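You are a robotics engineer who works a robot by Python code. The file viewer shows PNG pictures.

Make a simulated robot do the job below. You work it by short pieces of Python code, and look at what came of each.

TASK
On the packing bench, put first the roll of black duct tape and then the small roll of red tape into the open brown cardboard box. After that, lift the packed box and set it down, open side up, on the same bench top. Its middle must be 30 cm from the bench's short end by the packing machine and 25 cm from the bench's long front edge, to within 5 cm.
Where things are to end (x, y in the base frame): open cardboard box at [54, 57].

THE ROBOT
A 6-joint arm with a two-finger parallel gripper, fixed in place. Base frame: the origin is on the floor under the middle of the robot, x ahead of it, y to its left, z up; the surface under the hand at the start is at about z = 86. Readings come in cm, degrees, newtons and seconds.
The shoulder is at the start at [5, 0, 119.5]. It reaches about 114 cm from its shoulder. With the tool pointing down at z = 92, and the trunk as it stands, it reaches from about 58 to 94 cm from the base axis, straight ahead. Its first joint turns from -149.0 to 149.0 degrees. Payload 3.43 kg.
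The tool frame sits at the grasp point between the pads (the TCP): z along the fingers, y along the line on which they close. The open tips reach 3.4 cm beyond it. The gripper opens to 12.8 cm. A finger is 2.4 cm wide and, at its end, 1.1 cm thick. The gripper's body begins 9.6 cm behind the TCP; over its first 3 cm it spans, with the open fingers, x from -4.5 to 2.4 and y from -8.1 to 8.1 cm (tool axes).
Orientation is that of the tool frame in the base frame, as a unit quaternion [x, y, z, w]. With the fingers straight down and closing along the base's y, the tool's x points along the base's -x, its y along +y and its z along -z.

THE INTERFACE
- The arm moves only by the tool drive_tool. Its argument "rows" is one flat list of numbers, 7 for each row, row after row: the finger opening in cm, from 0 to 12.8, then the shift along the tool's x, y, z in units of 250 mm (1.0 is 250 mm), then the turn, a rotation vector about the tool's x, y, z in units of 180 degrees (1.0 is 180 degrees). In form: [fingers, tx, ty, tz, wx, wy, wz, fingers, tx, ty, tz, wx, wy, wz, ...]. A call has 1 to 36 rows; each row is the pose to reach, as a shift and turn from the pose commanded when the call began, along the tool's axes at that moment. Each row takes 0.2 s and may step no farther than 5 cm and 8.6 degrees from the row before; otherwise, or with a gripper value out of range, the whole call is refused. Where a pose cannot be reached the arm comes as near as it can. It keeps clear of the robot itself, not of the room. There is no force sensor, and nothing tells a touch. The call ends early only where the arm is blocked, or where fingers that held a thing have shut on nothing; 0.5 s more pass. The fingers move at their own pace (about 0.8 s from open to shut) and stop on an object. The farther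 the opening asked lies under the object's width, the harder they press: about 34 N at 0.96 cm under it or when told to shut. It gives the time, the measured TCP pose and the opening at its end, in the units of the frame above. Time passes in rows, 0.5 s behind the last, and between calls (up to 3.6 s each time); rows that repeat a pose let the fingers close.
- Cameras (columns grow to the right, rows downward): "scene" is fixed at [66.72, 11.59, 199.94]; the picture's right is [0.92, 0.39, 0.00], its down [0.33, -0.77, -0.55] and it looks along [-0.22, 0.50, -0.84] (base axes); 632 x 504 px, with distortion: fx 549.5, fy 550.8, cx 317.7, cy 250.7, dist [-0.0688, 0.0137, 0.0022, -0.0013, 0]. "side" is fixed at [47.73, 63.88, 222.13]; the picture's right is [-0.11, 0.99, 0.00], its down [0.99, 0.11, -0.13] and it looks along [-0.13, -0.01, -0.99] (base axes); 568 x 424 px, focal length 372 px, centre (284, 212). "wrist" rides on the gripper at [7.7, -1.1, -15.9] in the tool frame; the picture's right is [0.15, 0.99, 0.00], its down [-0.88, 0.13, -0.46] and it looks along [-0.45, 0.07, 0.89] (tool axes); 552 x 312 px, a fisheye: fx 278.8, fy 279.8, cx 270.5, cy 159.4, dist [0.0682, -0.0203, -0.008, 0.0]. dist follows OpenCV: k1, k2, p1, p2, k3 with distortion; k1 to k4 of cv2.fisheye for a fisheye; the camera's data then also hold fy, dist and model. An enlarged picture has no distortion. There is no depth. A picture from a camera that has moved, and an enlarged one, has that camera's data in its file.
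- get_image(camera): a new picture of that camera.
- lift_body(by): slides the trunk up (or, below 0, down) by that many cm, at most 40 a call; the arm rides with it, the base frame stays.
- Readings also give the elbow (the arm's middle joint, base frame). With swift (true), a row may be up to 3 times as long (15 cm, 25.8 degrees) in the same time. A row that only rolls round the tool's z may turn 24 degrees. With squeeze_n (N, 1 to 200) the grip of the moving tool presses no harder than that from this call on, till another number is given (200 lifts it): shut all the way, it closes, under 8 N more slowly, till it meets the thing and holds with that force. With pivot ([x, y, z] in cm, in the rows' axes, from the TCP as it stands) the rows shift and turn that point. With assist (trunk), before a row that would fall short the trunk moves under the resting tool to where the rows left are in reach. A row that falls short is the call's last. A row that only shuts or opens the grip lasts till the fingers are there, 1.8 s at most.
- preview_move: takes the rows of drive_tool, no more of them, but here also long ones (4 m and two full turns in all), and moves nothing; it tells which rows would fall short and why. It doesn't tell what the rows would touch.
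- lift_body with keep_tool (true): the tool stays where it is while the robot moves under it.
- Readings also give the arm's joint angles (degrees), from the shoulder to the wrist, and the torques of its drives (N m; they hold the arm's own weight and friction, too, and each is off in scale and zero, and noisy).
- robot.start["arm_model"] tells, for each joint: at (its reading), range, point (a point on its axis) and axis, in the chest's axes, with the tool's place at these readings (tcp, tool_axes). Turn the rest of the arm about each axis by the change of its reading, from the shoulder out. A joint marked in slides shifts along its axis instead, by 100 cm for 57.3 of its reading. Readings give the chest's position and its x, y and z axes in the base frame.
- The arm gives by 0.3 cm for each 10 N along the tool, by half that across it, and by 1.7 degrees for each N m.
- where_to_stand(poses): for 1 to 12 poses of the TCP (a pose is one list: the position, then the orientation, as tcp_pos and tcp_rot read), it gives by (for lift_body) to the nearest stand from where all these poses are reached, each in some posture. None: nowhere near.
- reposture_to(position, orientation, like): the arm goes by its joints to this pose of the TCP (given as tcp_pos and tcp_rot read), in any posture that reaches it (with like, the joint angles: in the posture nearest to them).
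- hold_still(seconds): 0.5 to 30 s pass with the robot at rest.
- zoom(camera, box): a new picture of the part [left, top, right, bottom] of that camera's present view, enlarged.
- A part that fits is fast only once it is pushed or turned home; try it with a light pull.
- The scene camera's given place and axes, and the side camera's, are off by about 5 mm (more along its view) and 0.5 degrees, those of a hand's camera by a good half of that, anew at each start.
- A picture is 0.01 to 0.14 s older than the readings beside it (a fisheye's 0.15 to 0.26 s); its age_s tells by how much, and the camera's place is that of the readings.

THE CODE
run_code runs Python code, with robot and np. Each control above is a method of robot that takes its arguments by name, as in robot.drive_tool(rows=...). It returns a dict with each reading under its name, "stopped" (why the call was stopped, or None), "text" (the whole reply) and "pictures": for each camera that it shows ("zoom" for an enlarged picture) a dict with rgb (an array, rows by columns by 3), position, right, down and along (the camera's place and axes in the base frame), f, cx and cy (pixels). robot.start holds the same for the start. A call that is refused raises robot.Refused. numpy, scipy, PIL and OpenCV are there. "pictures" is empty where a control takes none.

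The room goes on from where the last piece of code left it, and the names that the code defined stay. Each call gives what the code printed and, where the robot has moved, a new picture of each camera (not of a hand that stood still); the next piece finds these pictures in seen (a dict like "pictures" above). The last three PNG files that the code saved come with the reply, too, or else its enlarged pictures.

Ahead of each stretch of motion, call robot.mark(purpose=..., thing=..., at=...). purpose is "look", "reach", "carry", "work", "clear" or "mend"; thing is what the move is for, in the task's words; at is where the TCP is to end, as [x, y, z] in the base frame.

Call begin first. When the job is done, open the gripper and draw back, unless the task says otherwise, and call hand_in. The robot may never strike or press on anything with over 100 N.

Request:
begin()

```text
The code runs in /workdir/runs/start0.
t: 0.0
tcp_pos: [12.93, 81.16, 132.17]
tcp_rot: [-0.001, 1.0, 0.001, -0.001]
opening: 12.81
joint angles: [-84.4, 114.6, 0.0, 21.5, 0.0, -114.5, 84.4]
joint torques: [-1.49, 24.81, -1.76, 9.02, -0.24, 0.27, -0.2]
elbow: [12.13, 72.17, 152.76]
trunk travel left (down, up): [-67.0, 4.0]
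chest position: [-0.05, 0.01, 119.5]
chest axes: [[1.0, 0.0004, 0.0002], [-0.0004, 1.0, -0.0001], [-0.0002, 0.0001, 1.0]]
at 0 s; pictures: scene, wrist, side
```

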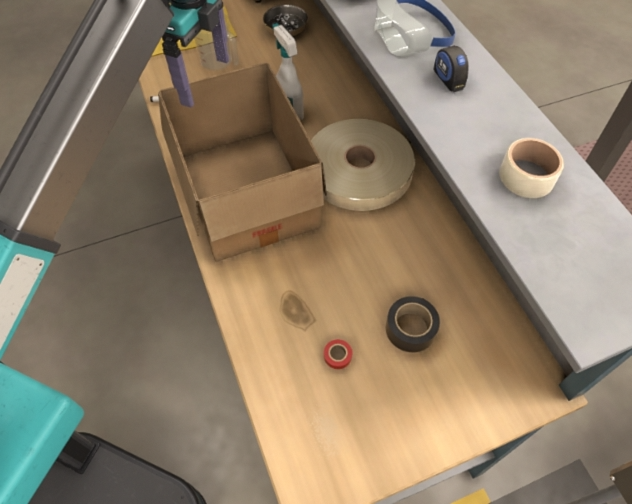

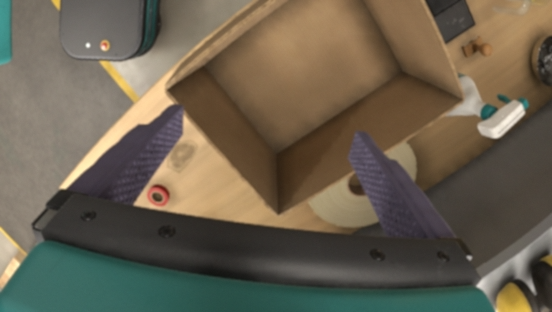

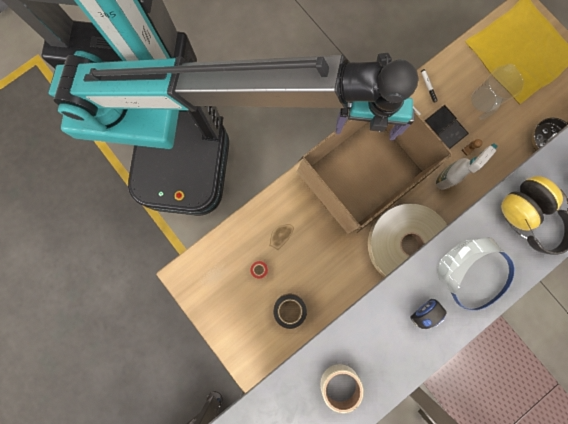

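```python
import json
s=robot.start
for k,v in s.items():
    if k not in('pictures',): print(k, v)
for c,p in s['pictures'].items():
    print(c,{k:v for k,v in p.items() if k!='rgb'}, p['rgb'].shape)
z1=robot.zoom(camera='side',box=[220,230,340,350])
z2=robot.zoom(camera='side',box=[280,80,470,250])
z3=robot.zoom(camera='scene',box=[140,40,360,280])
for z in (z1,z2,z3):
    print({k:v for k,v in z['pictures']['zoom'].items() if k!='rgb'}, z['pictures']['zoom']['rgb'].shape)
```

```text
stopped None
text t: 0.0
tcp_pos: [12.93, 81.16, 132.17]
tcp_rot: [-0.001, 1.0, 0.001, -0.001]
opening: 12.81
joint angles: [-84.4, 114.6, 0.0, 21.5, 0.0, -114.5, 84.4]
joint torques: [-1.49, 24.81, -1.76, 9.02, -0.24, 0.27, -0.2]
elbow: [12.13, 72.17, 152.76]
trunk travel left (down, up): [-67.0, 4.0]
chest position: [-0.05, 0.01, 119.5]
chest axes: [[1.0, 0.0004, 0.0002], [-0.0004, 1.0, -0.0001], [-0.0002, 0.0001, 1.0]]
t 0.0
tcp_pos [12.93, 81.16, 132.17]
tcp_rot [-0.001, 1.0, 0.001, -0.001]
opening 12.81
joint angles [-84.4, 114.6, 0.0, 21.5, 0.0, -114.5, 84.4]
joint torques [-1.49, 24.81, -1.76, 9.02, -0.24, 0.27, -0.2]
elbow [12.13, 72.17, 152.76]
trunk travel left (down, up) [-67.0, 4.0]
chest position [-0.05, 0.01, 119.5]
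chest axes [[1.0, 0.0004, 0.0002], [-0.0004, 1.0, -0.0001], [-0.0002, 0.0001, 1.0]]
arm_model {'at': [-84.39, 114.55, 0.0, 21.54, -0.01, -114.48, 84.36], 'range': [[-147.0, 147.0], [38.0, 138.0], [0.0, 0.0], [0.0, 22.0], [-164.0, 164.0], [-115.0, 115.0], [-172.0, 172.0]], 'point': [[5.02, -0.01, -12.99], [5.02, -0.01, 0.01], [8.58, 36.2, 16.64], [12.1, 72.04, 33.09], [12.1, 72.04, 33.09], [12.99, 81.1, 37.25], [12.99, 81.11, 30.75]], 'axis': [[-0.0002, 0.0001, -1.0], [0.9952, -0.0977, -0.0002], [0.0, 0.0, 0.0], [0.0889, 0.9052, 0.4156], [0.0889, 0.9052, 0.4156], [0.9952, -0.0978, -0.0001], [0.0001, 0.0013, -1.0]], 'slides': [False, False, False, True, False, False, False], 'tcp': [13.0, 81.13, 12.65], 'tool_axes': [[-1.0, -0.0005, -0.0001], [-0.0005, 1.0, 0.0013], [0.0001, 0.0013, -1.0]]}
scene {'position': array([ 66.72,  11.59, 199.94]), 'right': array([0.919 , 0.3942, 0.    ]), 'down': array([ 0.3304, -0.7702, -0.5456]), 'along': array([-0.2151,  0.5014, -0.8381]), 'f': 549.5, 'cx': 317.7, 'cy': 250.7, 'fy': 550.8, 'dist': array([-0.0688,  0.0137,  0.0022, -0.0013,  0.    ]), 'model': 'radial', 'age_s': 0.122} (504, 632, 3)
wrist {'position': array([  5.3 ,  79.86, 147.97]), 'right': array([-1.485e-01,  9.889e-01,  4.000e-04]), 'down': array([0.8795, 0.1319, 0.4573]), 'along': array([ 0.4522,  0.0683, -0.8893]), 'f': 278.8, 'cx': 270.5, 'cy': 159.4, 'fy': 279.8, 'dist': array([ 0.0682, -0.0203, -0.008 ,  0.    ]), 'model': 'fisheye', 'age_s': 0.203} (312, 552, 3)
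side {'position': array([ 47.73,  63.88, 222.13]), 'right': array([-0.1134,  0.9936,  0.    ]), 'down': array([ 0.9854,  0.1125, -0.1278]), 'along': array([-0.1269, -0.0145, -0.9918]), 'f': 371.6, 'cx': 284.0, 'cy': 212.0, 'age_s': 0.114} (424, 568, 3)
{'position': array([ 47.73,  63.88, 222.13]), 'right': array([-0.1134,  0.9936,  0.    ]), 'down': array([ 0.9854,  0.1125, -0.1278]), 'along': array([-0.1269, -0.0145, -0.9918]), 'f': 1312.9, 'cx': 298.1, 'cy': -63.6, 'age_s': 0.114} (424, 568, 3)
{'position': array([ 47.73,  63.88, 222.13]), 'right': array([-0.1134,  0.9936,  0.    ]), 'down': array([ 0.9854,  0.1125, -0.1278]), 'along': array([-0.1269, -0.0145, -0.9918]), 'f': 926.7, 'cx': 57.0, 'cy': 329.2, 'age_s': 0.114} (424, 568, 3)
{'position': array([ 66.72,  11.59, 199.94]), 'right': array([0.919 , 0.3942, 0.    ]), 'down': array([ 0.3304, -0.7702, -0.5456]), 'along': array([-0.2151,  0.5014, -0.8381]), 'f': 1137.6, 'cx': 458.6, 'cy': 443.6, 'age_s': 0.122} (504, 632, 3)
at 0 s; pictures: 002_zoom.png, 003_zoom.png, 004_zoom.png
```

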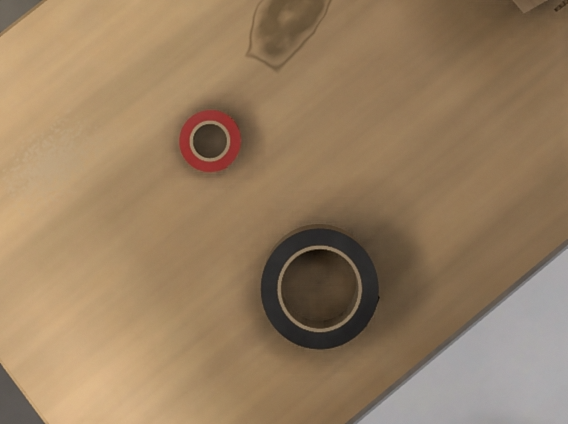

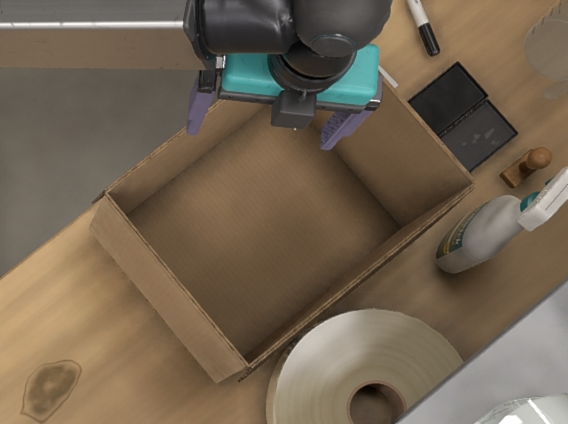

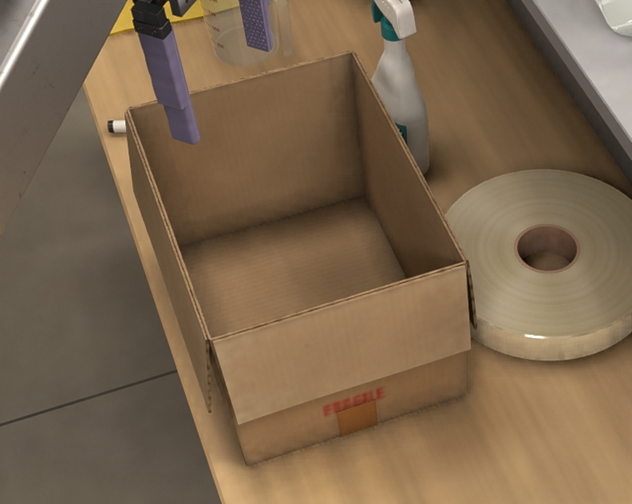

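```python
import cv2
from PIL import Image
from scipy.spatial.transform import Rotation as R
def ray(p,u,v):
    fx=p['f']; fy=p.get('fy',fx)
    K=np.array([[fx,0,p['cx']],[0,fy,p['cy']],[0,0,1.]])
    pt=np.array([[[u,v]]],float)
    if p.get('model')=='fisheye':
        x,y=cv2.fisheye.undistortPoints(pt,K,np.array(p['dist'],float))[0,0]
    elif p.get('dist') is not None:
        x,y=cv2.undistortPoints(pt,K,np.array(p['dist'],float))[0,0]
    else: x,y=(u-p['cx'])/fx,(v-p['cy'])/fy
    d=x*np.array(p['right'])+y*np.array(p['down'])+np.array(p['along'])
    return np.array(p['position'],float),d/np.linalg.norm(d)
def onz(p,u,v,z):
    o,d=ray(p,u,v); return o+d*(z-o[2])/d[2]
def tri(*obs):
    A=np.zeros((3,3));b=np.zeros(3);rs=[]
    for p,u,v in obs:
        o,d=ray(p,u,v);M=np.eye(3)-np.outer(d,d);A+=M;b+=M@o;rs.append((o,M))
    x=np.linalg.solve(A,b)
    return x.round(2),[round(float(np.linalg.norm(M@(x-o))),2) for o,M in rs]
def proj(p,X):
    X=np.atleast_2d(np.array(X,float))-p['position']
    c=np.stack([X@p['right'],X@p['down'],X@p['along']],1)
    fx=p['f']; fy=p.get('fy',fx)
    K=np.array([[fx,0,p['cx']],[0,fy,p['cy']],[0,0,1.]])
    if p.get('model')=='fisheye':
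        return cv2.fisheye.projectPoints(c[None],np.zeros(3),np.zeros(3),K,np.array(p['dist'],float))[0][0]
    return cv2.projectPoints(c,np.zeros(3),np.zeros(3),K,np.array(p.get('dist',np.zeros(5)),float))[0][:,0]
Z1,Z2,Z3=[z['pictures']['zoom'] for z in (z1,z2,z3)]
SC,SI,WR=[s['pictures'][k] for k in('scene','side','wrist')]
print('near-front',tri((Z2,106,193),(Z3,212,341)),tri((Z2,106,193),(Z3,212,341),(WR,167,90)))
print('near-back',tri((Z2,249,366),(Z3,466,262)),tri((Z2,249,366),(Z3,466,262),(WR,279,212)))
print('far-back',tri((Z2,473,183),(Z3,354,53)),tri((Z2,473,183),(Z3,354,53),(WR,461,99)))
print('red',tri((Z1,210,141),(SC,338,352)))
print('black',tri((Z1,320,289),(SC,413,319)))
print('stain',tri((Z1,278,71),(SC,316,321)),tri((Z1,247,55),(SC,305,330)))
for uv in [(157,274),(245,392),(300,163),(515,0)]: print(uv,onz(SI,*uv,86))
for uv in [(587,403),(380,501),(277,500),(140,82),(200,270)]: print(uv,onz(SC,*uv,86))
for uv in [(247,465),(466,396)]: print(uv,onz(Z3,*uv,86))
z4=robot.zoom(camera='scene',box=[300,270,460,400])
z5=robot.zoom(camera='scene',box=[170,150,340,275])
z6=robot.zoom(camera='side',box=[280,140,390,245])
Z4,Z5,Z6=[z['pictures']['zoom'] for z in (z4,z5,z6)]
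```

```text
near-front (array([ 16.17,  66.46, 110.65]), [0.28, 0.28]) (array([ 15.92,  66.59, 110.17]), [0.27, 0.36, 0.13])
near-back (array([ 35.51,  85.78, 110.99]), [0.2, 0.2]) (array([ 35.12,  86.14, 109.72]), [0.18, 0.64, 0.54])
far-back (array([  9.88, 111.35, 110.9 ]), [0.32, 0.32]) (array([  9.6 , 111.53, 110.2 ]), [0.25, 0.56, 0.5])
red (array([52.4 , 55.59, 89.42]), [0.18, 0.18])
black (array([64.99, 67.98, 92.18]), [0.06, 0.06])
stain (array([44.67, 61.51, 87.04]), [0.2, 0.2]) (array([43.43, 58.19, 87.76]), [0.2, 0.2])
(157, 274) [57.97765327 18.82578452 86.        ]
(245, 392) [94.53890085 55.57480787 86.        ]
(300, 163) [11.18661281 65.7575752  86.        ]
(515, 0) [-64.79744969 143.72723462  86.        ]
(587, 403) [105.61714727  66.95386483  86.        ]
(380, 501) [71.1880285  31.73604629 86.        ]
(277, 500) [52.83726265 24.10821055 86.        ]
(140, 82) [-38.81052462 115.88845759  86.        ]
(200, 270) [13.44415341 63.40221402 86.        ]
(247, 465) [15.70752174 67.1371868  86.        ]
(466, 396) [35.56157741 86.52662538 86.        ]
at 0 s; pictures: 005_zoom.png, 006_zoom.png, 007_zoom.png
```

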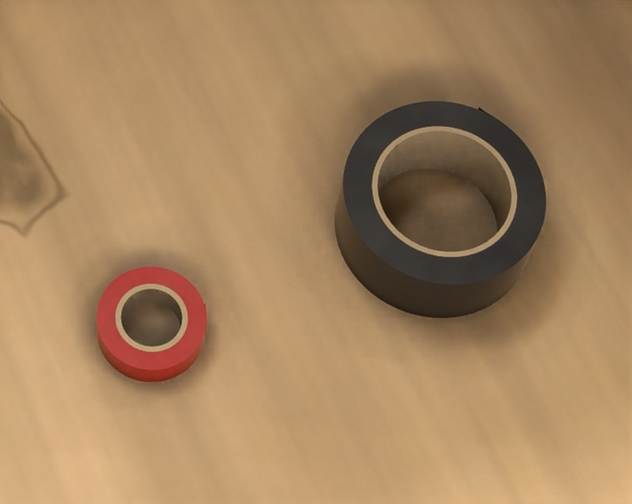

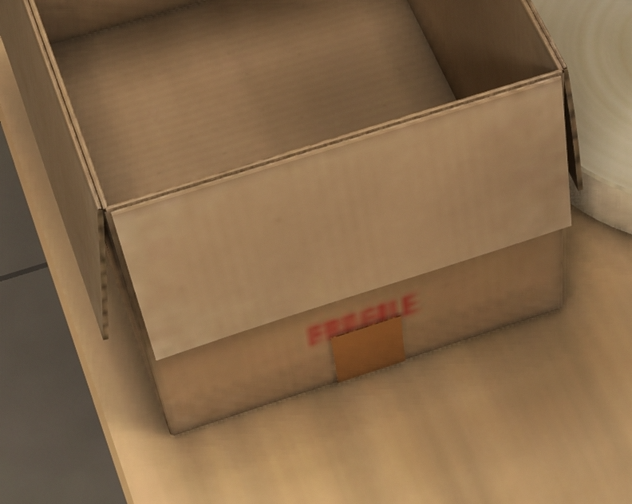

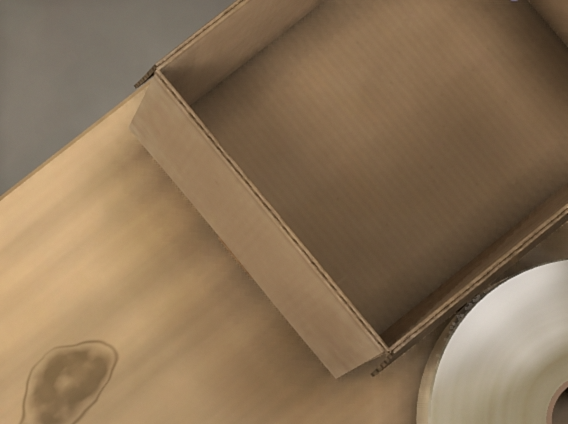

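```python
z7=robot.zoom(camera='side',box=[270,30,440,150])
z8=robot.zoom(camera='scene',box=[0,0,260,260])
z9=robot.zoom(camera='side',box=[40,20,300,200])
Z7,Z8,Z9=[z['pictures']['zoom'] for z in (z7,z8,z9)]
sh=np.array([4.97,0,119.5]); wr=np.array([12.93,81.1,156.75]); ax=(wr-sh)/np.linalg.norm(wr-sh)
for nm,P in (('a',Z7),('b',Z8),('c',Z9)):
    im=P['rgb'].copy(); im=cv2.resize(im,None,fx=2,fy=2,interpolation=cv2.INTER_CUBIC)
    for d in range(0,90,5):
        q=proj(P,wr-ax*d)[0]*2
        cv2.circle(im,(int(q[0]),int(q[1])),3,(255,0,0),-1); cv2.putText(im,str(d),(int(q[0]),int(q[1])-5),0,0.4,(255,255,0))
    for d in range(0,29,4):
        q=proj(P,wr-np.array([0,0,d]))[0]*2
        cv2.circle(im,(int(q[0]),int(q[1])),3,(0,255,0),-1)
    Image.fromarray(im).save(nm+'.png')
```

```text
at 0 s; pictures: a.png, b.png, c.png
```

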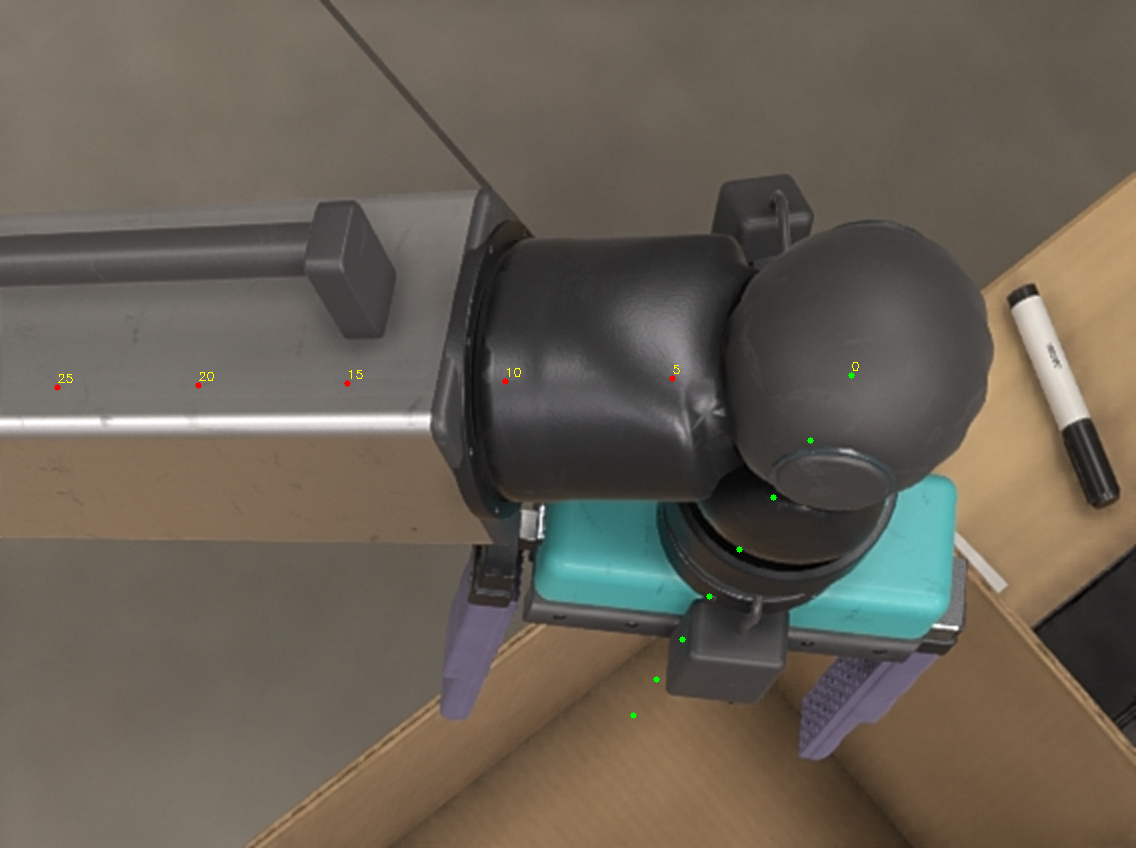

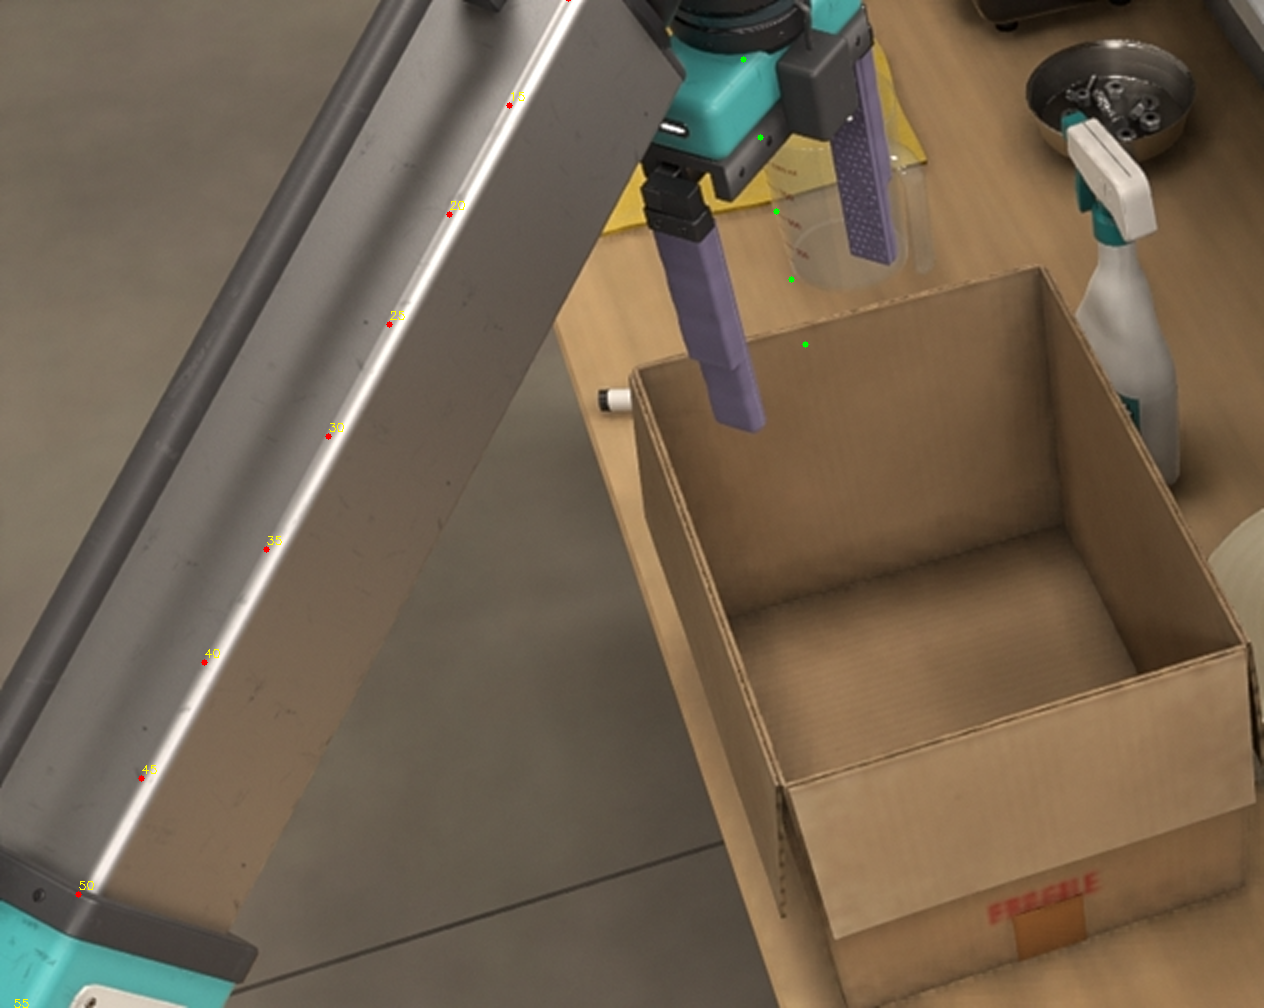

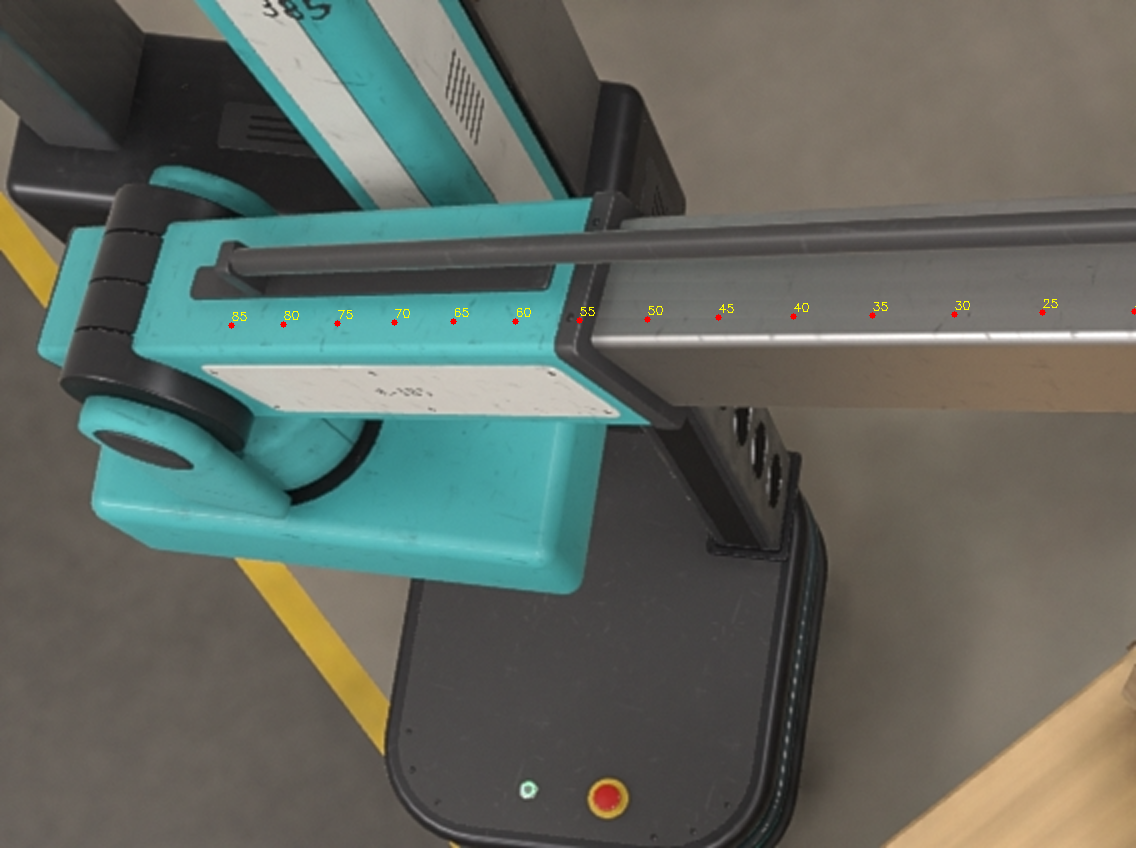

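```python
U=np.array([1,-1,0])/2**.5; V=np.array([1,1,0])/2**.5
def ab(X): X=np.array(X); return np.array([X@U,X@V,X[2]]).round(2)
def xyz(a,b,z): return a*U+b*V+np.array([0,0,z])
for z in (95,100,105,110,115):
    print(z,'side',ab(onz(SI,245,393,z)),ab(onz(SI,500,184,z)),'scene',ab(onz(SC,580,371,z)),ab(onz(SC,400,113,z)))
print('bigroll',tri((Z2,377,408),(Z3,547,248)))
def zm(cam,X,w):
    p=SC if cam=='scene' else SI
    q=proj(p,X)[0]; H,W=p['rgb'].shape[:2]; h=w*H/W
    l=min(max(q[0]-w/2,0),W-w); t=min(max(q[1]-h/2,0),H-h)
    return robot.zoom(camera=cam,box=[int(l),int(t),int(l+w),int(t+h)])['pictures']['zoom']
def ring(P,X,rad):
    # fit the pale core ring on top of a roll
    im=P['rgb'].astype(np.float32); g=im[...,1]
    pts=[]
    for th in np.linspace(0,2*np.pi,72,endpoint=False):
        rr=np.linspace(rad-0.55,rad+0.7,100)
        q=proj(P,np.array(X)+np.outer(rr,[np.cos(th),np.sin(th),0])).astype(np.float32)
        val=cv2.remap(g,q[:,0][None],q[:,1][None],cv2.INTER_LINEAR)[0]
        dv=np.gradient(cv2.GaussianBlur(val[None],(0,0),1.5)[0])
        pts.append(q[np.argmin(dv)])
    pts=np.array(pts)
    W=np.array([onz(P,*q,X[2])[:2] for q in pts]); keep=np.ones(len(W),bool)
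    for i in range(5):
        A=np.c_[2*W[keep],np.ones(keep.sum())]; c=np.linalg.lstsq(A,(W[keep]**2).sum(1),rcond=None)[0]
        r=np.sqrt(c[2]+c[0]**2+c[1]**2); e=np.abs(np.linalg.norm(W-c[:2],axis=1)-r); keep=e<max(2*np.median(e),0.03)
    return proj(P,[c[0],c[1],X[2]])[0],r,np.median(e)
a=ring(Z1,onz(Z1,320,289,92),4.15); b=ring(Z4,onz(Z4,445,191,92),4.15); print(a,b,tri((Z1,*a[0]),(Z4,*b[0]))); blk=(a[0],b[0])
a=ring(Z1,onz(Z1,210,141,89),1.95); b=ring(Z4,onz(Z4,151,318,89),1.95); print(a,b,tri((Z1,*a[0]),(Z4,*b[0]))); red=(a[0],b[0])
W1=robot.zoom(camera='wrist',box=[130,60,310,230])['pictures']['zoom']
W2=robot.zoom(camera='wrist',box=[300,50,490,230])['pictures']['zoom']
S1=zm('side',[3,79,108],130)
```

```text
95 side [ 25.16 104.59  95.  ] [-86.62 105.23  95.  ] scene [ 22.22 119.43  95.  ] [-57.89 118.44  95.  ]
100 side [ 23.72 103.58 100.  ] [-83.66 104.2  100.  ] scene [ 23.02 116.38 100.  ] [-53.28 115.43 100.  ]
105 side [ 22.29 102.57 105.  ] [-80.71 103.16 105.  ] scene [ 23.82 113.33 105.  ] [-48.66 112.43 105.  ]
110 side [ 20.85 101.56 110.  ] [-77.75 102.13 110.  ] scene [ 24.62 110.28 110.  ] [-44.05 109.42 110.  ]
115 side [ 19.41 100.55 115.  ] [-74.79 101.09 115.  ] scene [ 25.42 107.22 115.  ] [-39.43 106.42 115.  ]
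bigroll (array([ 37.34, 107.89,  91.96]), [0.31, 0.31])
(array([319.20019199, 288.2958315 ]), np.float64(4.080445649147867), np.float64(0.008039209772809475)) (array([443.82152082, 189.98279052]), np.float64(4.060572789353645), np.float64(0.005092830464086262)) (array([65.03, 67.93, 92.19]), [0.16, 0.16])
(array([209.33258619, 140.68451852]), np.float64(2.039469709881615), np.float64(0.012172989654948063)) (array([151.07227972, 317.03378296]), np.float64(2.025650747255341), np.float64(0.005022681094165149)) (array([52.38, 55.52, 89.36]), [0.19, 0.19])
at 0 s; pictures: 011_zoom.png, 012_zoom.png, 013_zoom.png
```

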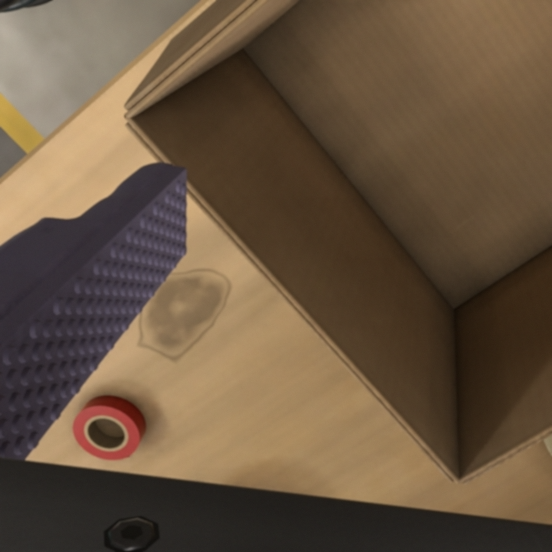

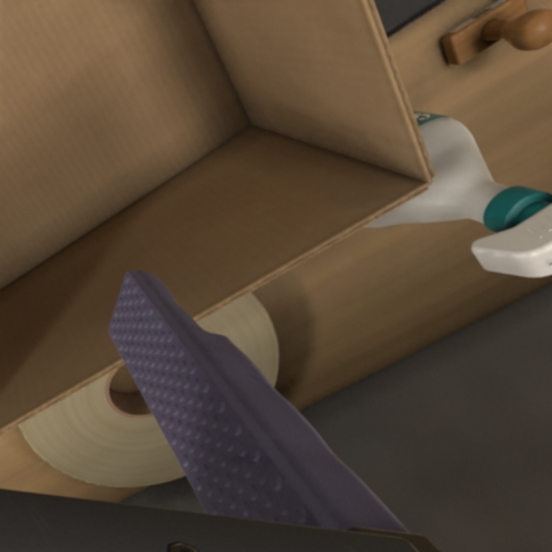

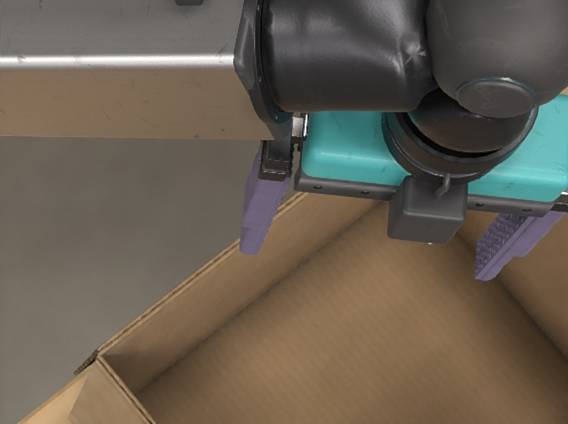

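```python
from scipy.optimize import least_squares
def adj(P,c,Rt=None):
    Q=dict(P); B=np.array([P['right'],P['down'],P['along']]).T
    B2=B@R.from_rotvec(np.radians(c[3:])).as_matrix()
    Q['position']=np.array(P['position'])+B@c[:3]; Q['right'],Q['down'],Q['along']=B2.T
    return Q
T0=np.array(s['tcp_pos']); R0=R.from_quat(s['tcp_rot'])
known={'fl+':T0+R0.apply([1.2,-6.4,3.4]),'fl-':T0+R0.apply([-1.2,-6.4,3.4]),'fr+':T0+R0.apply([1.2,6.4,3.4]),'fr-':T0+R0.apply([-1.2,6.4,3.4]),'wr':wr}
for k,v in known.items(): print(k,[proj(P,v)[0].round(1) for P in (W1,W2,S1,Z8,Z7)])
obs=[('w',W1,'fl+',186,168,3),('w',W1,'fl-',186,251,3),('w',W2,'fr+',128,271,3),('w',W2,'fr-',108,331,3),
('i',Z7,'wr',860/2,365/2,1.5),('i',S1,'fl-',256,255,2),('i',S1,'fr-',475,279,2),('c',Z8,'fl-',765/2,425/2,2),('c',Z8,'fr-',890/2,265/2,2),
('i',Z1,'blk',*blk[0],.7),('c',Z4,'blk',*blk[1],.7),
('i',Z1,'red',*red[0],.7),('c',Z4,'red',*red[1],.7),('w',W1,'red',105,433,1),
('i',Z6,'nf',157,68,2),('c',Z5,'nf',107,208,2),('w',W1,'nf',129,118,2),
('i',Z6,'nb',388,350,2),('c',Z5,'nb',561,71,2),('w',W1,'nb',459,479,2),
('i',Z2,'fb',472,184,1.5),('c',Z3,'fb',354,54,1.5),('w',W2,'fb',428,183,2),
('i',Z2,'fb0',401,228,2),('c',Z3,'fb0',364,196,2),('w',W2,'fb0',251,125,2),
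('i',Z1,'st1',278,71,1.5),('c',Z4,'st1',66,196,2),('w',W1,'st1',175,359,1.5),
('i',Z1,'st2',246,55,1.5),('c',Z4,'st2',25,235,2),('w',W1,'st2',138,344,1.5),
]
def BA(obs,known):
    names=sorted({o[2] for o in obs}-set(known))
    x0=np.r_[np.zeros(18),np.concatenate([tri(*[(o[1],o[3],o[4]) for o in obs if o[2]==n])[0] for n in names])]
    sig=np.r_[[.4,.4,.8,.35,.35,.35]*2,[.25,.25,.35,.2,.2,.2]]
    def f(x):
        c=dict(c=x[:6],i=x[6:12],w=x[12:18]); pts=dict(known); pts.update({n:x[18+3*i:21+3*i] for i,n in enumerate(names)})
        return np.r_[np.concatenate([(proj(adj(o[1],c[o[0]]),pts[o[2]])[0]-o[3:5])/o[5] for o in obs]),x[:18]/sig]
    r=least_squares(f,x0,loss='soft_l1'); x=r.x
    sd=np.sqrt(np.diag(np.linalg.inv(r.jac.T@r.jac)))
    print('rms',np.sqrt((r.fun**2).mean())); print(x[:18].reshape(3,6).round(2))
    for o,e in zip(obs,r.fun[:-18].reshape(-1,2)):
        if np.abs(e).max()>1.8: print(' res',o[0],o[2],e.round(1))
    pts={n:x[18+3*i:21+3*i] for i,n in enumerate(names)}
    for i,n in enumerate(names): print(n,pts[n].round(2),ab(pts[n]),sd[18+3*i:21+3*i].round(2))
    return dict(c=x[:6],i=x[6:12],w=x[12:18]),pts
CAL,PTS=BA(obs,known)
```

```text
fl+ [array([200. , 172.5]), array([-249.9,  216.5]), array([262.4, 220.9]), array([360.9, 207.8]), array([237.4, 334.1])]
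fl- [array([199.3, 259.4]), array([-250.5,  284.3]), array([258.7, 259.5]), array([381.8, 214.4]), array([234.6, 363.6])]
fr+ [array([689.7, 242.3]), array([132.4, 270.9]), array([476.3, 243.8]), array([423. , 131.3]), array([401. , 351.6])]
fr- [array([664.3, 322.2]), array([112.5, 333.3]), array([473.2, 282.5]), array([443. , 137.1]), array([398.6, 381.2])]
wr [array([  419.7, -1656.4]), array([  -78.4, -1211.2]), array([508.5,  29.7]), array([ 342.2, -107.6]), array([425.6, 187.9])]
rms 0.4471270206530509
[[-0.06  0.11  0.36 -0.08 -0.12  0.07]
 [-0.24 -0.09  0.92 -0.09  0.27 -0.  ]
 [ 0.24  0.04  0.28 -0.08  0.02 -0.21]]
blk [64.89 68.25 90.89] [-2.38 94.14 90.89] [0.28 0.21 0.43]
fb [  9.64 111.64 109.97] [-72.13  85.76 109.97] [0.16 0.35 0.43]
fb0 [  9.57 111.36  86.7 ] [-71.97  85.51  86.7 ] [0.23 0.43 0.77]
nb [ 35.2   86.02 109.94] [-35.93  85.71 109.94] [0.16 0.14 0.27]
nf [ 15.91  66.67 110.1 ] [-35.9   58.39 110.1 ] [0.12 0.12 0.24]
red [52.15 55.8  87.95] [-2.58 76.33 87.95] [0.23 0.2  0.39]
st1 [44.4  61.71 85.87] [-12.25  75.03  85.87] [0.22 0.19 0.42]
st2 [43.2  58.38 86.03] [-10.74  71.83  86.03] [0.22 0.19 0.41]
at 0 s; pictures: none, as the robot has not moved
```

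```python
from scipy.interpolate import PchipInterpolator
from scipy.ndimage import gaussian_filter1d
RD=R.from_quat([0,1,0,0])
def rot(yaw,tilt=0): return R.from_rotvec(U*np.radians(tilt))*R.from_euler('z',yaw,degrees=True)*RD
# state: a,b,z,yaw,tilt,opening
cur=np.r_[T0@U,T0@V,T0[2],0,0,12.8]; cmdP=T0.copy(); cmdR=R0
def plan(wps,v=4.0,acc=1.0,blend=3.0,vend=None):
    W=np.array([cur]+[list(w) for w in wps],float)
    d=np.diff(W,axis=0); L=np.maximum(np.linalg.norm(d[:,:3],axis=1),np.linalg.norm(d[:,3:5],axis=1)*0.6)+1e-6
    S=np.r_[0,np.cumsum(L)]; n=max(int(S[-1]/0.05),20); ss=np.linspace(0,S[-1],n)
    D=np.stack([np.interp(ss,S,W[:,i]) for i in range(6)],1)
    if len(W)>2 and blend>0:
        E=np.r_[2*D[0]-D[:0:-1],D,2*D[-1]-D[-2::-1]]
        D=gaussian_filter1d(E,blend/(ss[1]),axis=0,mode='nearest')[n-1:2*n-1]
    d=np.diff(D,axis=0); s2=np.r_[0,np.cumsum(np.maximum(np.linalg.norm(d[:,:3],axis=1),np.linalg.norm(d[:,3:5],axis=1)*0.6)+1e-9)]
    m=(s2[1:]+s2[:-1])/2
    vel=np.minimum(v,np.minimum(np.sqrt(2*acc*m),np.sqrt(2*(vend or acc)*(s2[-1]-m))))
    t=np.r_[0,np.cumsum(np.diff(s2)/vel)]; N=max(int(np.ceil(t[-1])),1)
    tt=np.linspace(0,t[-1],N+1)[1:]
    P=np.stack([np.interp(tt,t,D[:,i]) for i in range(6)],1); P[-1]=W[-1]
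    return P
def torows(P):
    rows=[]
    for p in P:
        dp=cmdR.inv().apply(xyz(*p[:3])-cmdP)/25; dr=(cmdR.inv()*rot(p[3],p[4])).as_rotvec()/np.pi
        rows+=[float(np.clip(p[5],0,12.8))]+dp.tolist()+dr.tolist()
    return rows
def go(P):
    global cur,cmdP,cmdR,last
    P=np.array(P,float)
    last=r=robot.drive_tool(rows=torows(P))
    cur=P[-1].copy(); cmdP=xyz(*cur[:3]); cmdR=rot(cur[3],cur[4])
    print(r['text']); print('ab',ab(r['tcp_pos']),'err',(np.array(r['tcp_pos'])-cmdP).round(2),np.degrees((cmdR.inv()*R.from_quat(r['tcp_rot'])).as_rotvec()).round(2),'stopped',r['stopped'])
    return r
def prev(P):
    r=robot.preview_move(rows=torows(P)); print(len(P),r['text']); return r
P=plan([(-10,80,120,-40,0,7),(-2.4,88.8,108,-45,0,6),(-2.4,89.4,99,-45,0,6)])
print(P.round(1)); r=prev(P); print(r)
```

```text
[[-47.7  66.7 132.   -0.5   0.   12.7]
 [-46.3  67.2 131.6  -2.    0.   12.5]
 [-44.1  68.  130.8  -4.4   0.   12.2]
 [-40.9  69.1 129.8  -7.7   0.   11.7]
 [-37.4  70.4 128.7 -11.4   0.   11.2]
 [-33.8  71.6 127.6 -15.1   0.   10.6]
 [-30.3  72.9 126.5 -18.8   0.   10.1]
 [-26.7  74.1 125.3 -22.5   0.    9.5]
 [-23.2  75.4 124.2 -26.2   0.    9. ]
 [-19.6  76.6 123.1 -29.9   0.    8.5]
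 [-16.1  77.9 121.9 -33.6   0.    7.9]
 [-12.6  79.2 120.7 -37.2   0.    7.4]
 [ -9.7  80.9 118.7 -40.    0.    7. ]
 [ -7.6  82.9 116.1 -41.6   0.    6.7]
 [ -5.8  84.9 113.3 -42.8   0.    6.4]
 [ -4.   86.9 110.4 -43.9   0.    6.2]
 [ -2.8  88.5 107.  -44.7   0.    6.1]
 [ -2.4  89.  103.6 -45.    0.    6. ]
 [ -2.4  89.3 101.1 -45.    0.    6. ]
 [ -2.4  89.4  99.6 -45.    0.    6. ]
 [ -2.4  89.4  99.  -45.    0.    6. ]]
21 every row is in reach
{'stopped': None, 'text': 'every row is in reach', 'every row is in reach': '', 'pictures': {}}
at 0 s; pictures: scene, wrist, side
```

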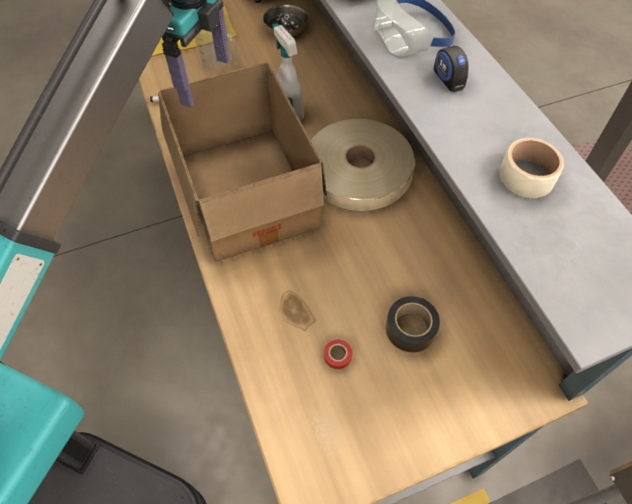

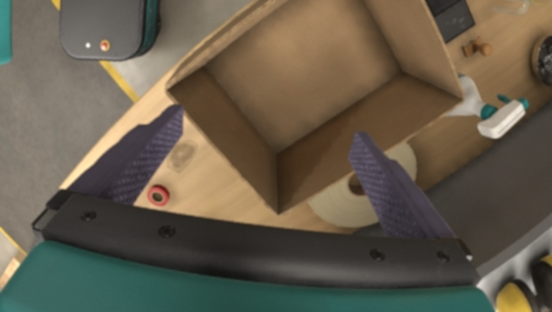

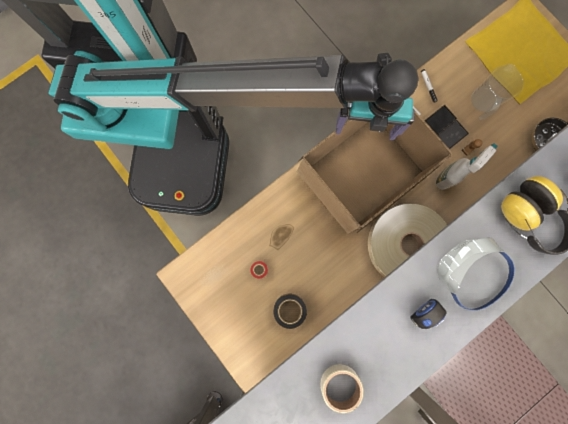

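```python
for z in (126,128,130):
    print(z,ab(onz(adj(SI,CAL['i']),350,307,z)),ab(onz(adj(SC,CAL['c']),500,257,z)))
robot.mark(purpose='reach',thing='roll of black duct tape',at=xyz(-2.4,89.4,91).round(1).tolist())
r=go(P)
```

```text
126 [-17.25  98.45 126.  ] [  6.38  99.49 126.  ]
128 [-17.13  98.04 128.  ] [  7.27  98.29 128.  ]
130 [-17.    97.62 130.  ] [  8.15  97.09 130.  ]
t: 4.8
tcp_pos: [61.54, 64.83, 99.09]
tcp_rot: [0.382, 0.924, 0.0, 0.003]
opening: 6.2
joint angles: [-48.9, 92.8, 0.0, 19.5, -0.3, -92.5, 93.8]
joint torques: [-2.06, 25.93, -1.75, -1.36, -0.23, 0.37, -0.15]
elbow: [55.07, 57.28, 122.99]
joints allow a turn about the tool's z of: [70.0, -260.0]
trunk travel left (down, up): [-67.0, 4.0]
chest position: [-0.04, -0.0, 119.5]
chest axes: [[1.0, 0.0003, 0.0001], [-0.0003, 1.0, 0.0], [-0.0001, 0.0, 1.0]]
ab [-2.33 89.36 99.09] err [ 0.02 -0.08  0.09] [-0.13 -0.32 -0.08] stopped None
at 5 s; pictures: scene, wrist, side
```

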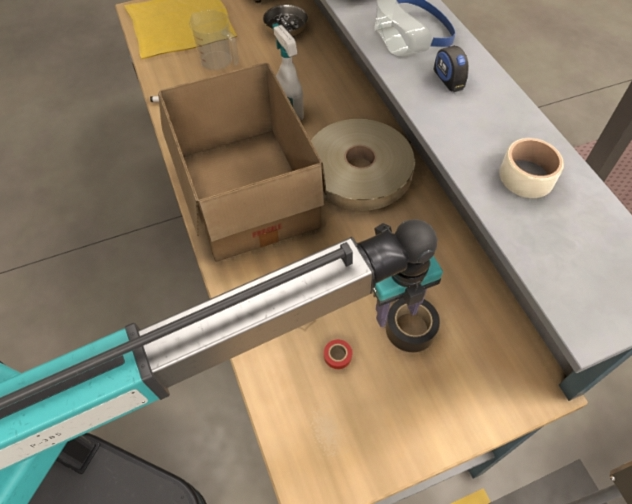

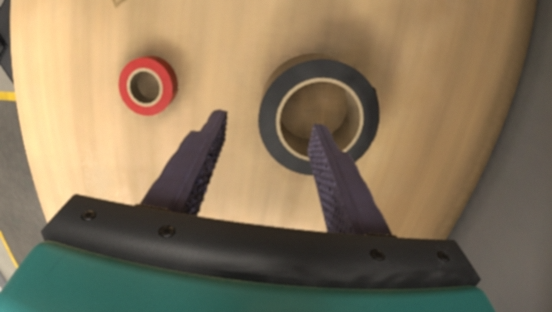

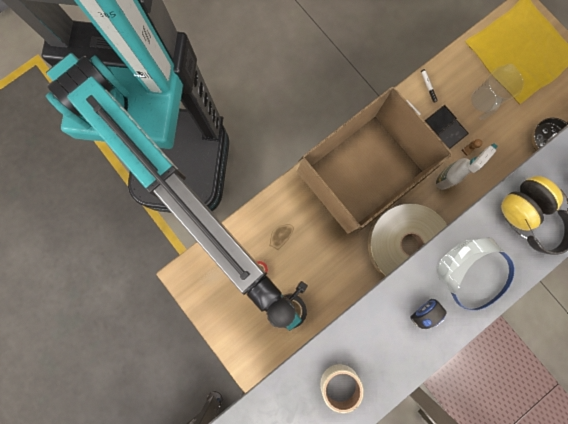

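```python
W3=robot.zoom(camera='wrist',box=[110,30,400,190])['pictures']['zoom']
C1=robot.zoom(camera='scene',box=[320,205,470,350])['pictures']['zoom']
S2=zm('side',[3,79,108],160)
W3a=adj(W3,CAL['w'])
a=ring(W3a,PTS['blk'],4.1); b=ring(W3a,PTS['red'],2.05)
print(a,ab(onz(W3a,*a[0],90.85))); print(b,ab(onz(W3a,*b[0],87.9)))
obs+=[('w',W3,'blk',*a[0],1),('w',W3,'red',*b[0],1)]
CAL,PTS=BA(obs,known)
T1=np.array(last['tcp_pos']);R1=R.from_quat(last['tcp_rot'])
wr1=T1+R1.apply([0,0,-24.6]); ax=(wr1-sh)/np.linalg.norm(wr1-sh); sd=np.cross(ax,[0,0,1]); sd/=np.linalg.norm(sd); up=np.cross(sd,ax)
Pc=adj(C1,CAL['c']); im=cv2.resize(C1['rgb'],None,fx=2,fy=2,interpolation=cv2.INTER_CUBIC)
for d in (11,12,15,18):
    for i in(-1,1):
        for j in (-1,1):
            q=proj(Pc,wr1-ax*d+4*i*sd+4*j*up)[0]*2; cv2.circle(im,(int(q[0]),int(q[1])),3,(255,0,0),-1)
Image.fromarray(im).save('a.png'); Image.fromarray(W3['rgb']).save('b.png'); Image.fromarray(cv2.resize(S2['rgb'],None,fx=2,fy=2,interpolation=cv2.INTER_CUBIC)).save('c.png')
```

```text
(array([393.77265186, 311.27092436]), np.float64(4.048858356893137), np.float64(0.004765067882263718)) [-2.16 94.22 90.85]
(array([ 87.47134991, 246.4586001 ]), np.float64(2.0169537975854417), np.float64(0.003906357984767572)) [-2.4  76.59 87.9 ]
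rms 0.4677768411910026
[[-0.01  0.18 -0.19 -0.16 -0.08  0.07]
 [-0.35 -0.03  0.51 -0.12  0.26  0.01]
 [ 0.24  0.06  0.24 -0.02  0.03 -0.23]]
blk [65.2  68.16 90.6 ] [-2.1 94.3 90.6] [0.1  0.07 0.26]
fb [  9.61 111.87 109.69] [-72.3   85.9  109.69] [0.15 0.31 0.39]
fb0 [  9.53 111.61  86.2 ] [-72.18  85.66  86.2 ] [0.21 0.39 0.68]
nb [ 35.33  86.05 109.73] [-35.87  85.83 109.73] [0.11 0.12 0.22]
nf [ 15.93  66.59 109.92] [-35.82  58.35 109.92] [0.11 0.1  0.2 ]
red [52.39 55.67 87.57] [-2.32 76.41 87.57] [0.07 0.09 0.23]
st1 [44.58 61.61 85.49] [-12.04  75.09  85.49] [0.11 0.13 0.3 ]
st2 [43.38 58.26 85.66] [-10.52  71.87  85.66] [0.11 0.12 0.29]
at 5 s; pictures: a.png, b.png, c.png
```

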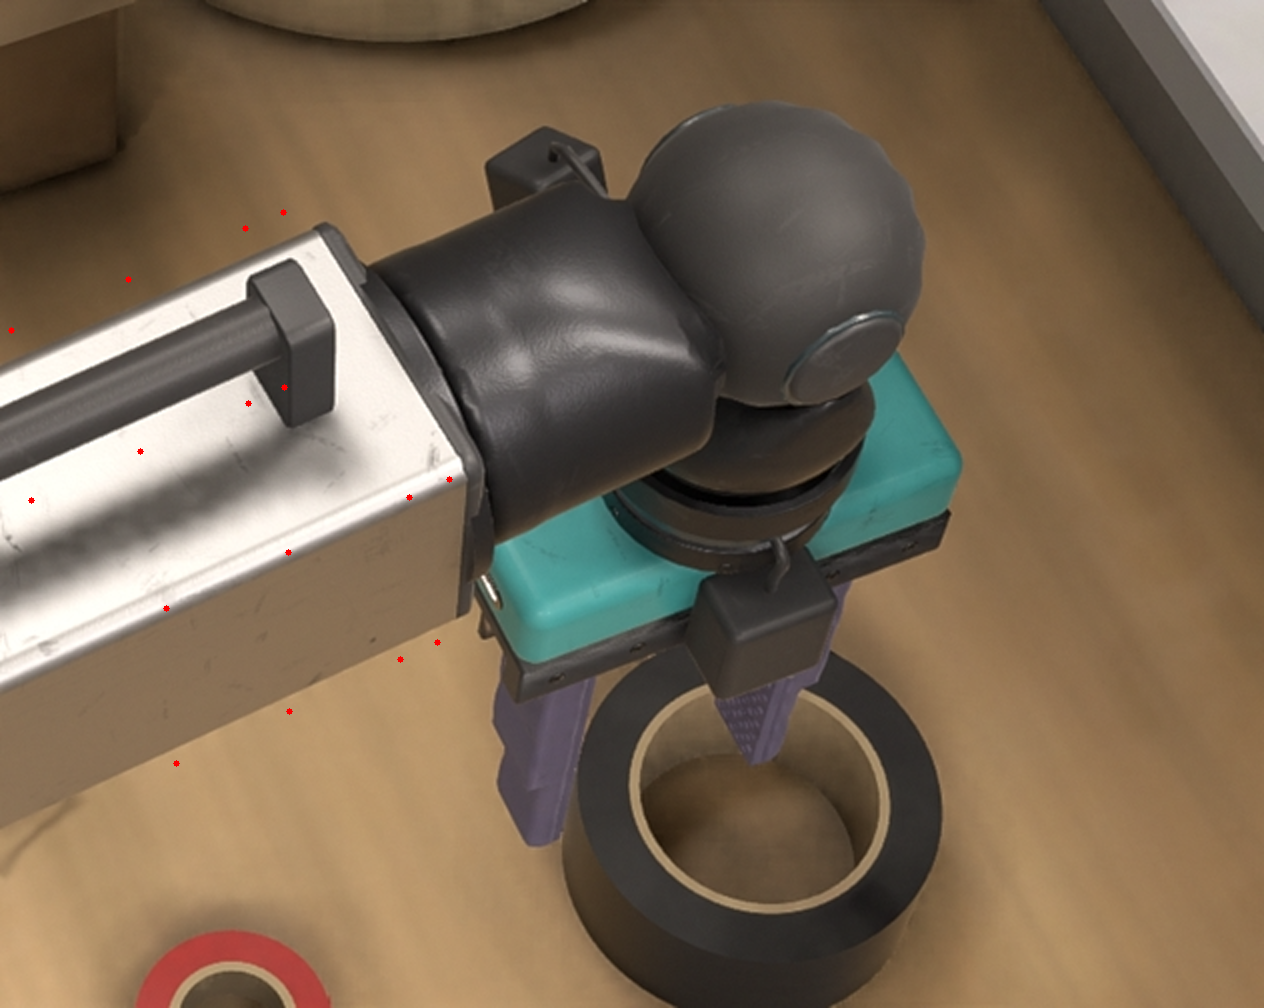

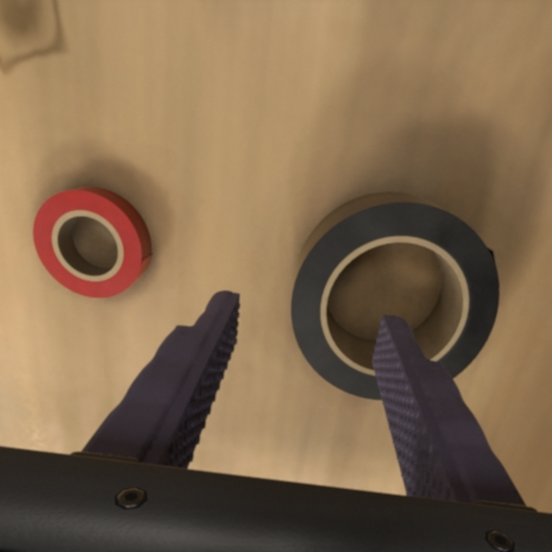

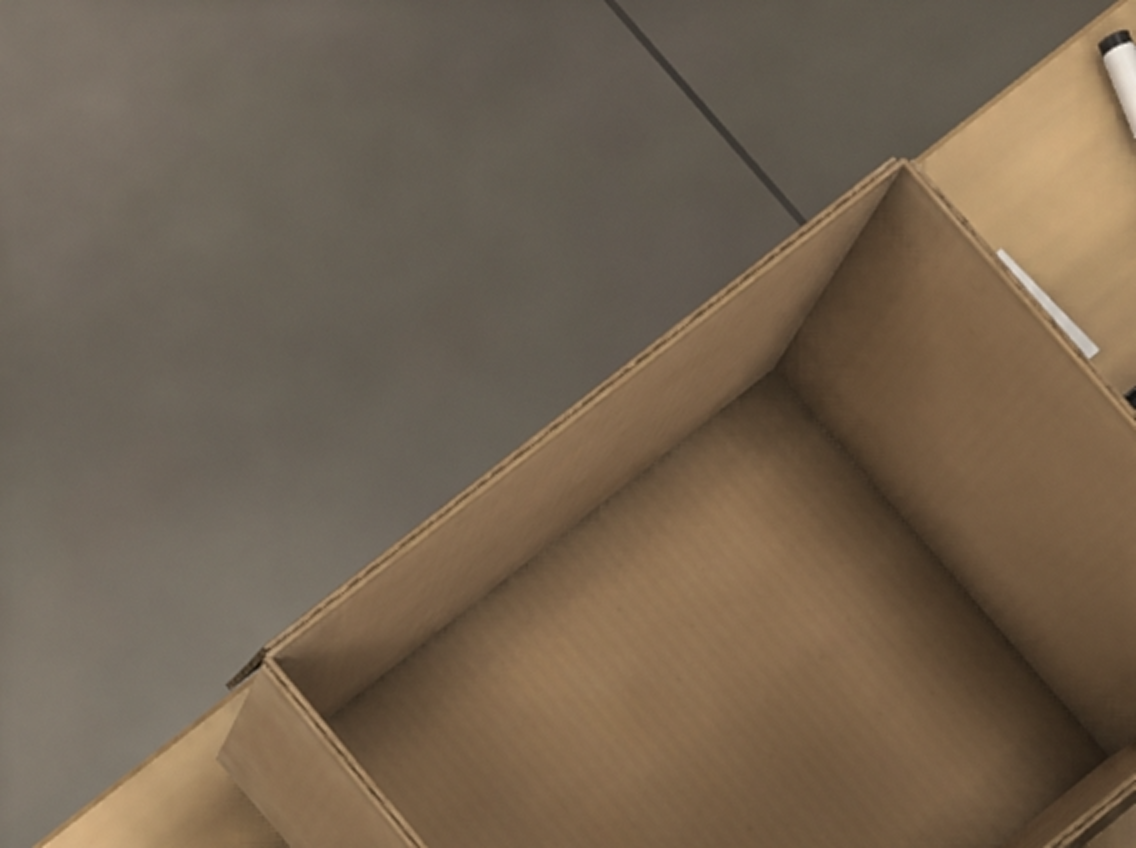

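```python
robot.mark(purpose='reach',thing='roll of black duct tape',at=xyz(-2.1,89.6,90.6).round(1).tolist())
P=plan([(-2.1,89.6,90.6,-45,0,6)],v=3,acc=0.9)
c=P[-1].copy(); c[5]=0
r=go(np.vstack([P,c]))
```

```text
t: 7.3
tcp_pos: [61.91, 64.66, 90.66]
tcp_rot: [0.382, 0.924, -0.001, 0.003]
opening: 1.96
joint angles: [-48.7, 87.2, 0.0, 19.6, -0.3, -87.1, 93.6]
joint torques: [-1.87, 27.1, -1.82, -3.56, -0.2, 0.32, -0.18]
elbow: [55.48, 57.17, 115.67]
joints allow a turn about the tool's z of: [70.0, -260.0]
trunk travel left (down, up): [-67.0, 4.0]
chest position: [-0.03, 0.01, 119.5]
chest axes: [[1.0, 0.0003, 0.0], [-0.0003, 1.0, -0.0001], [0.0, 0.0001, 1.0]]
ab [-1.94 89.5  90.66] err [ 0.04 -0.18  0.06] [-0.03 -0.36 -0.08] stopped None
at 7 s; pictures: scene, wrist, side
```

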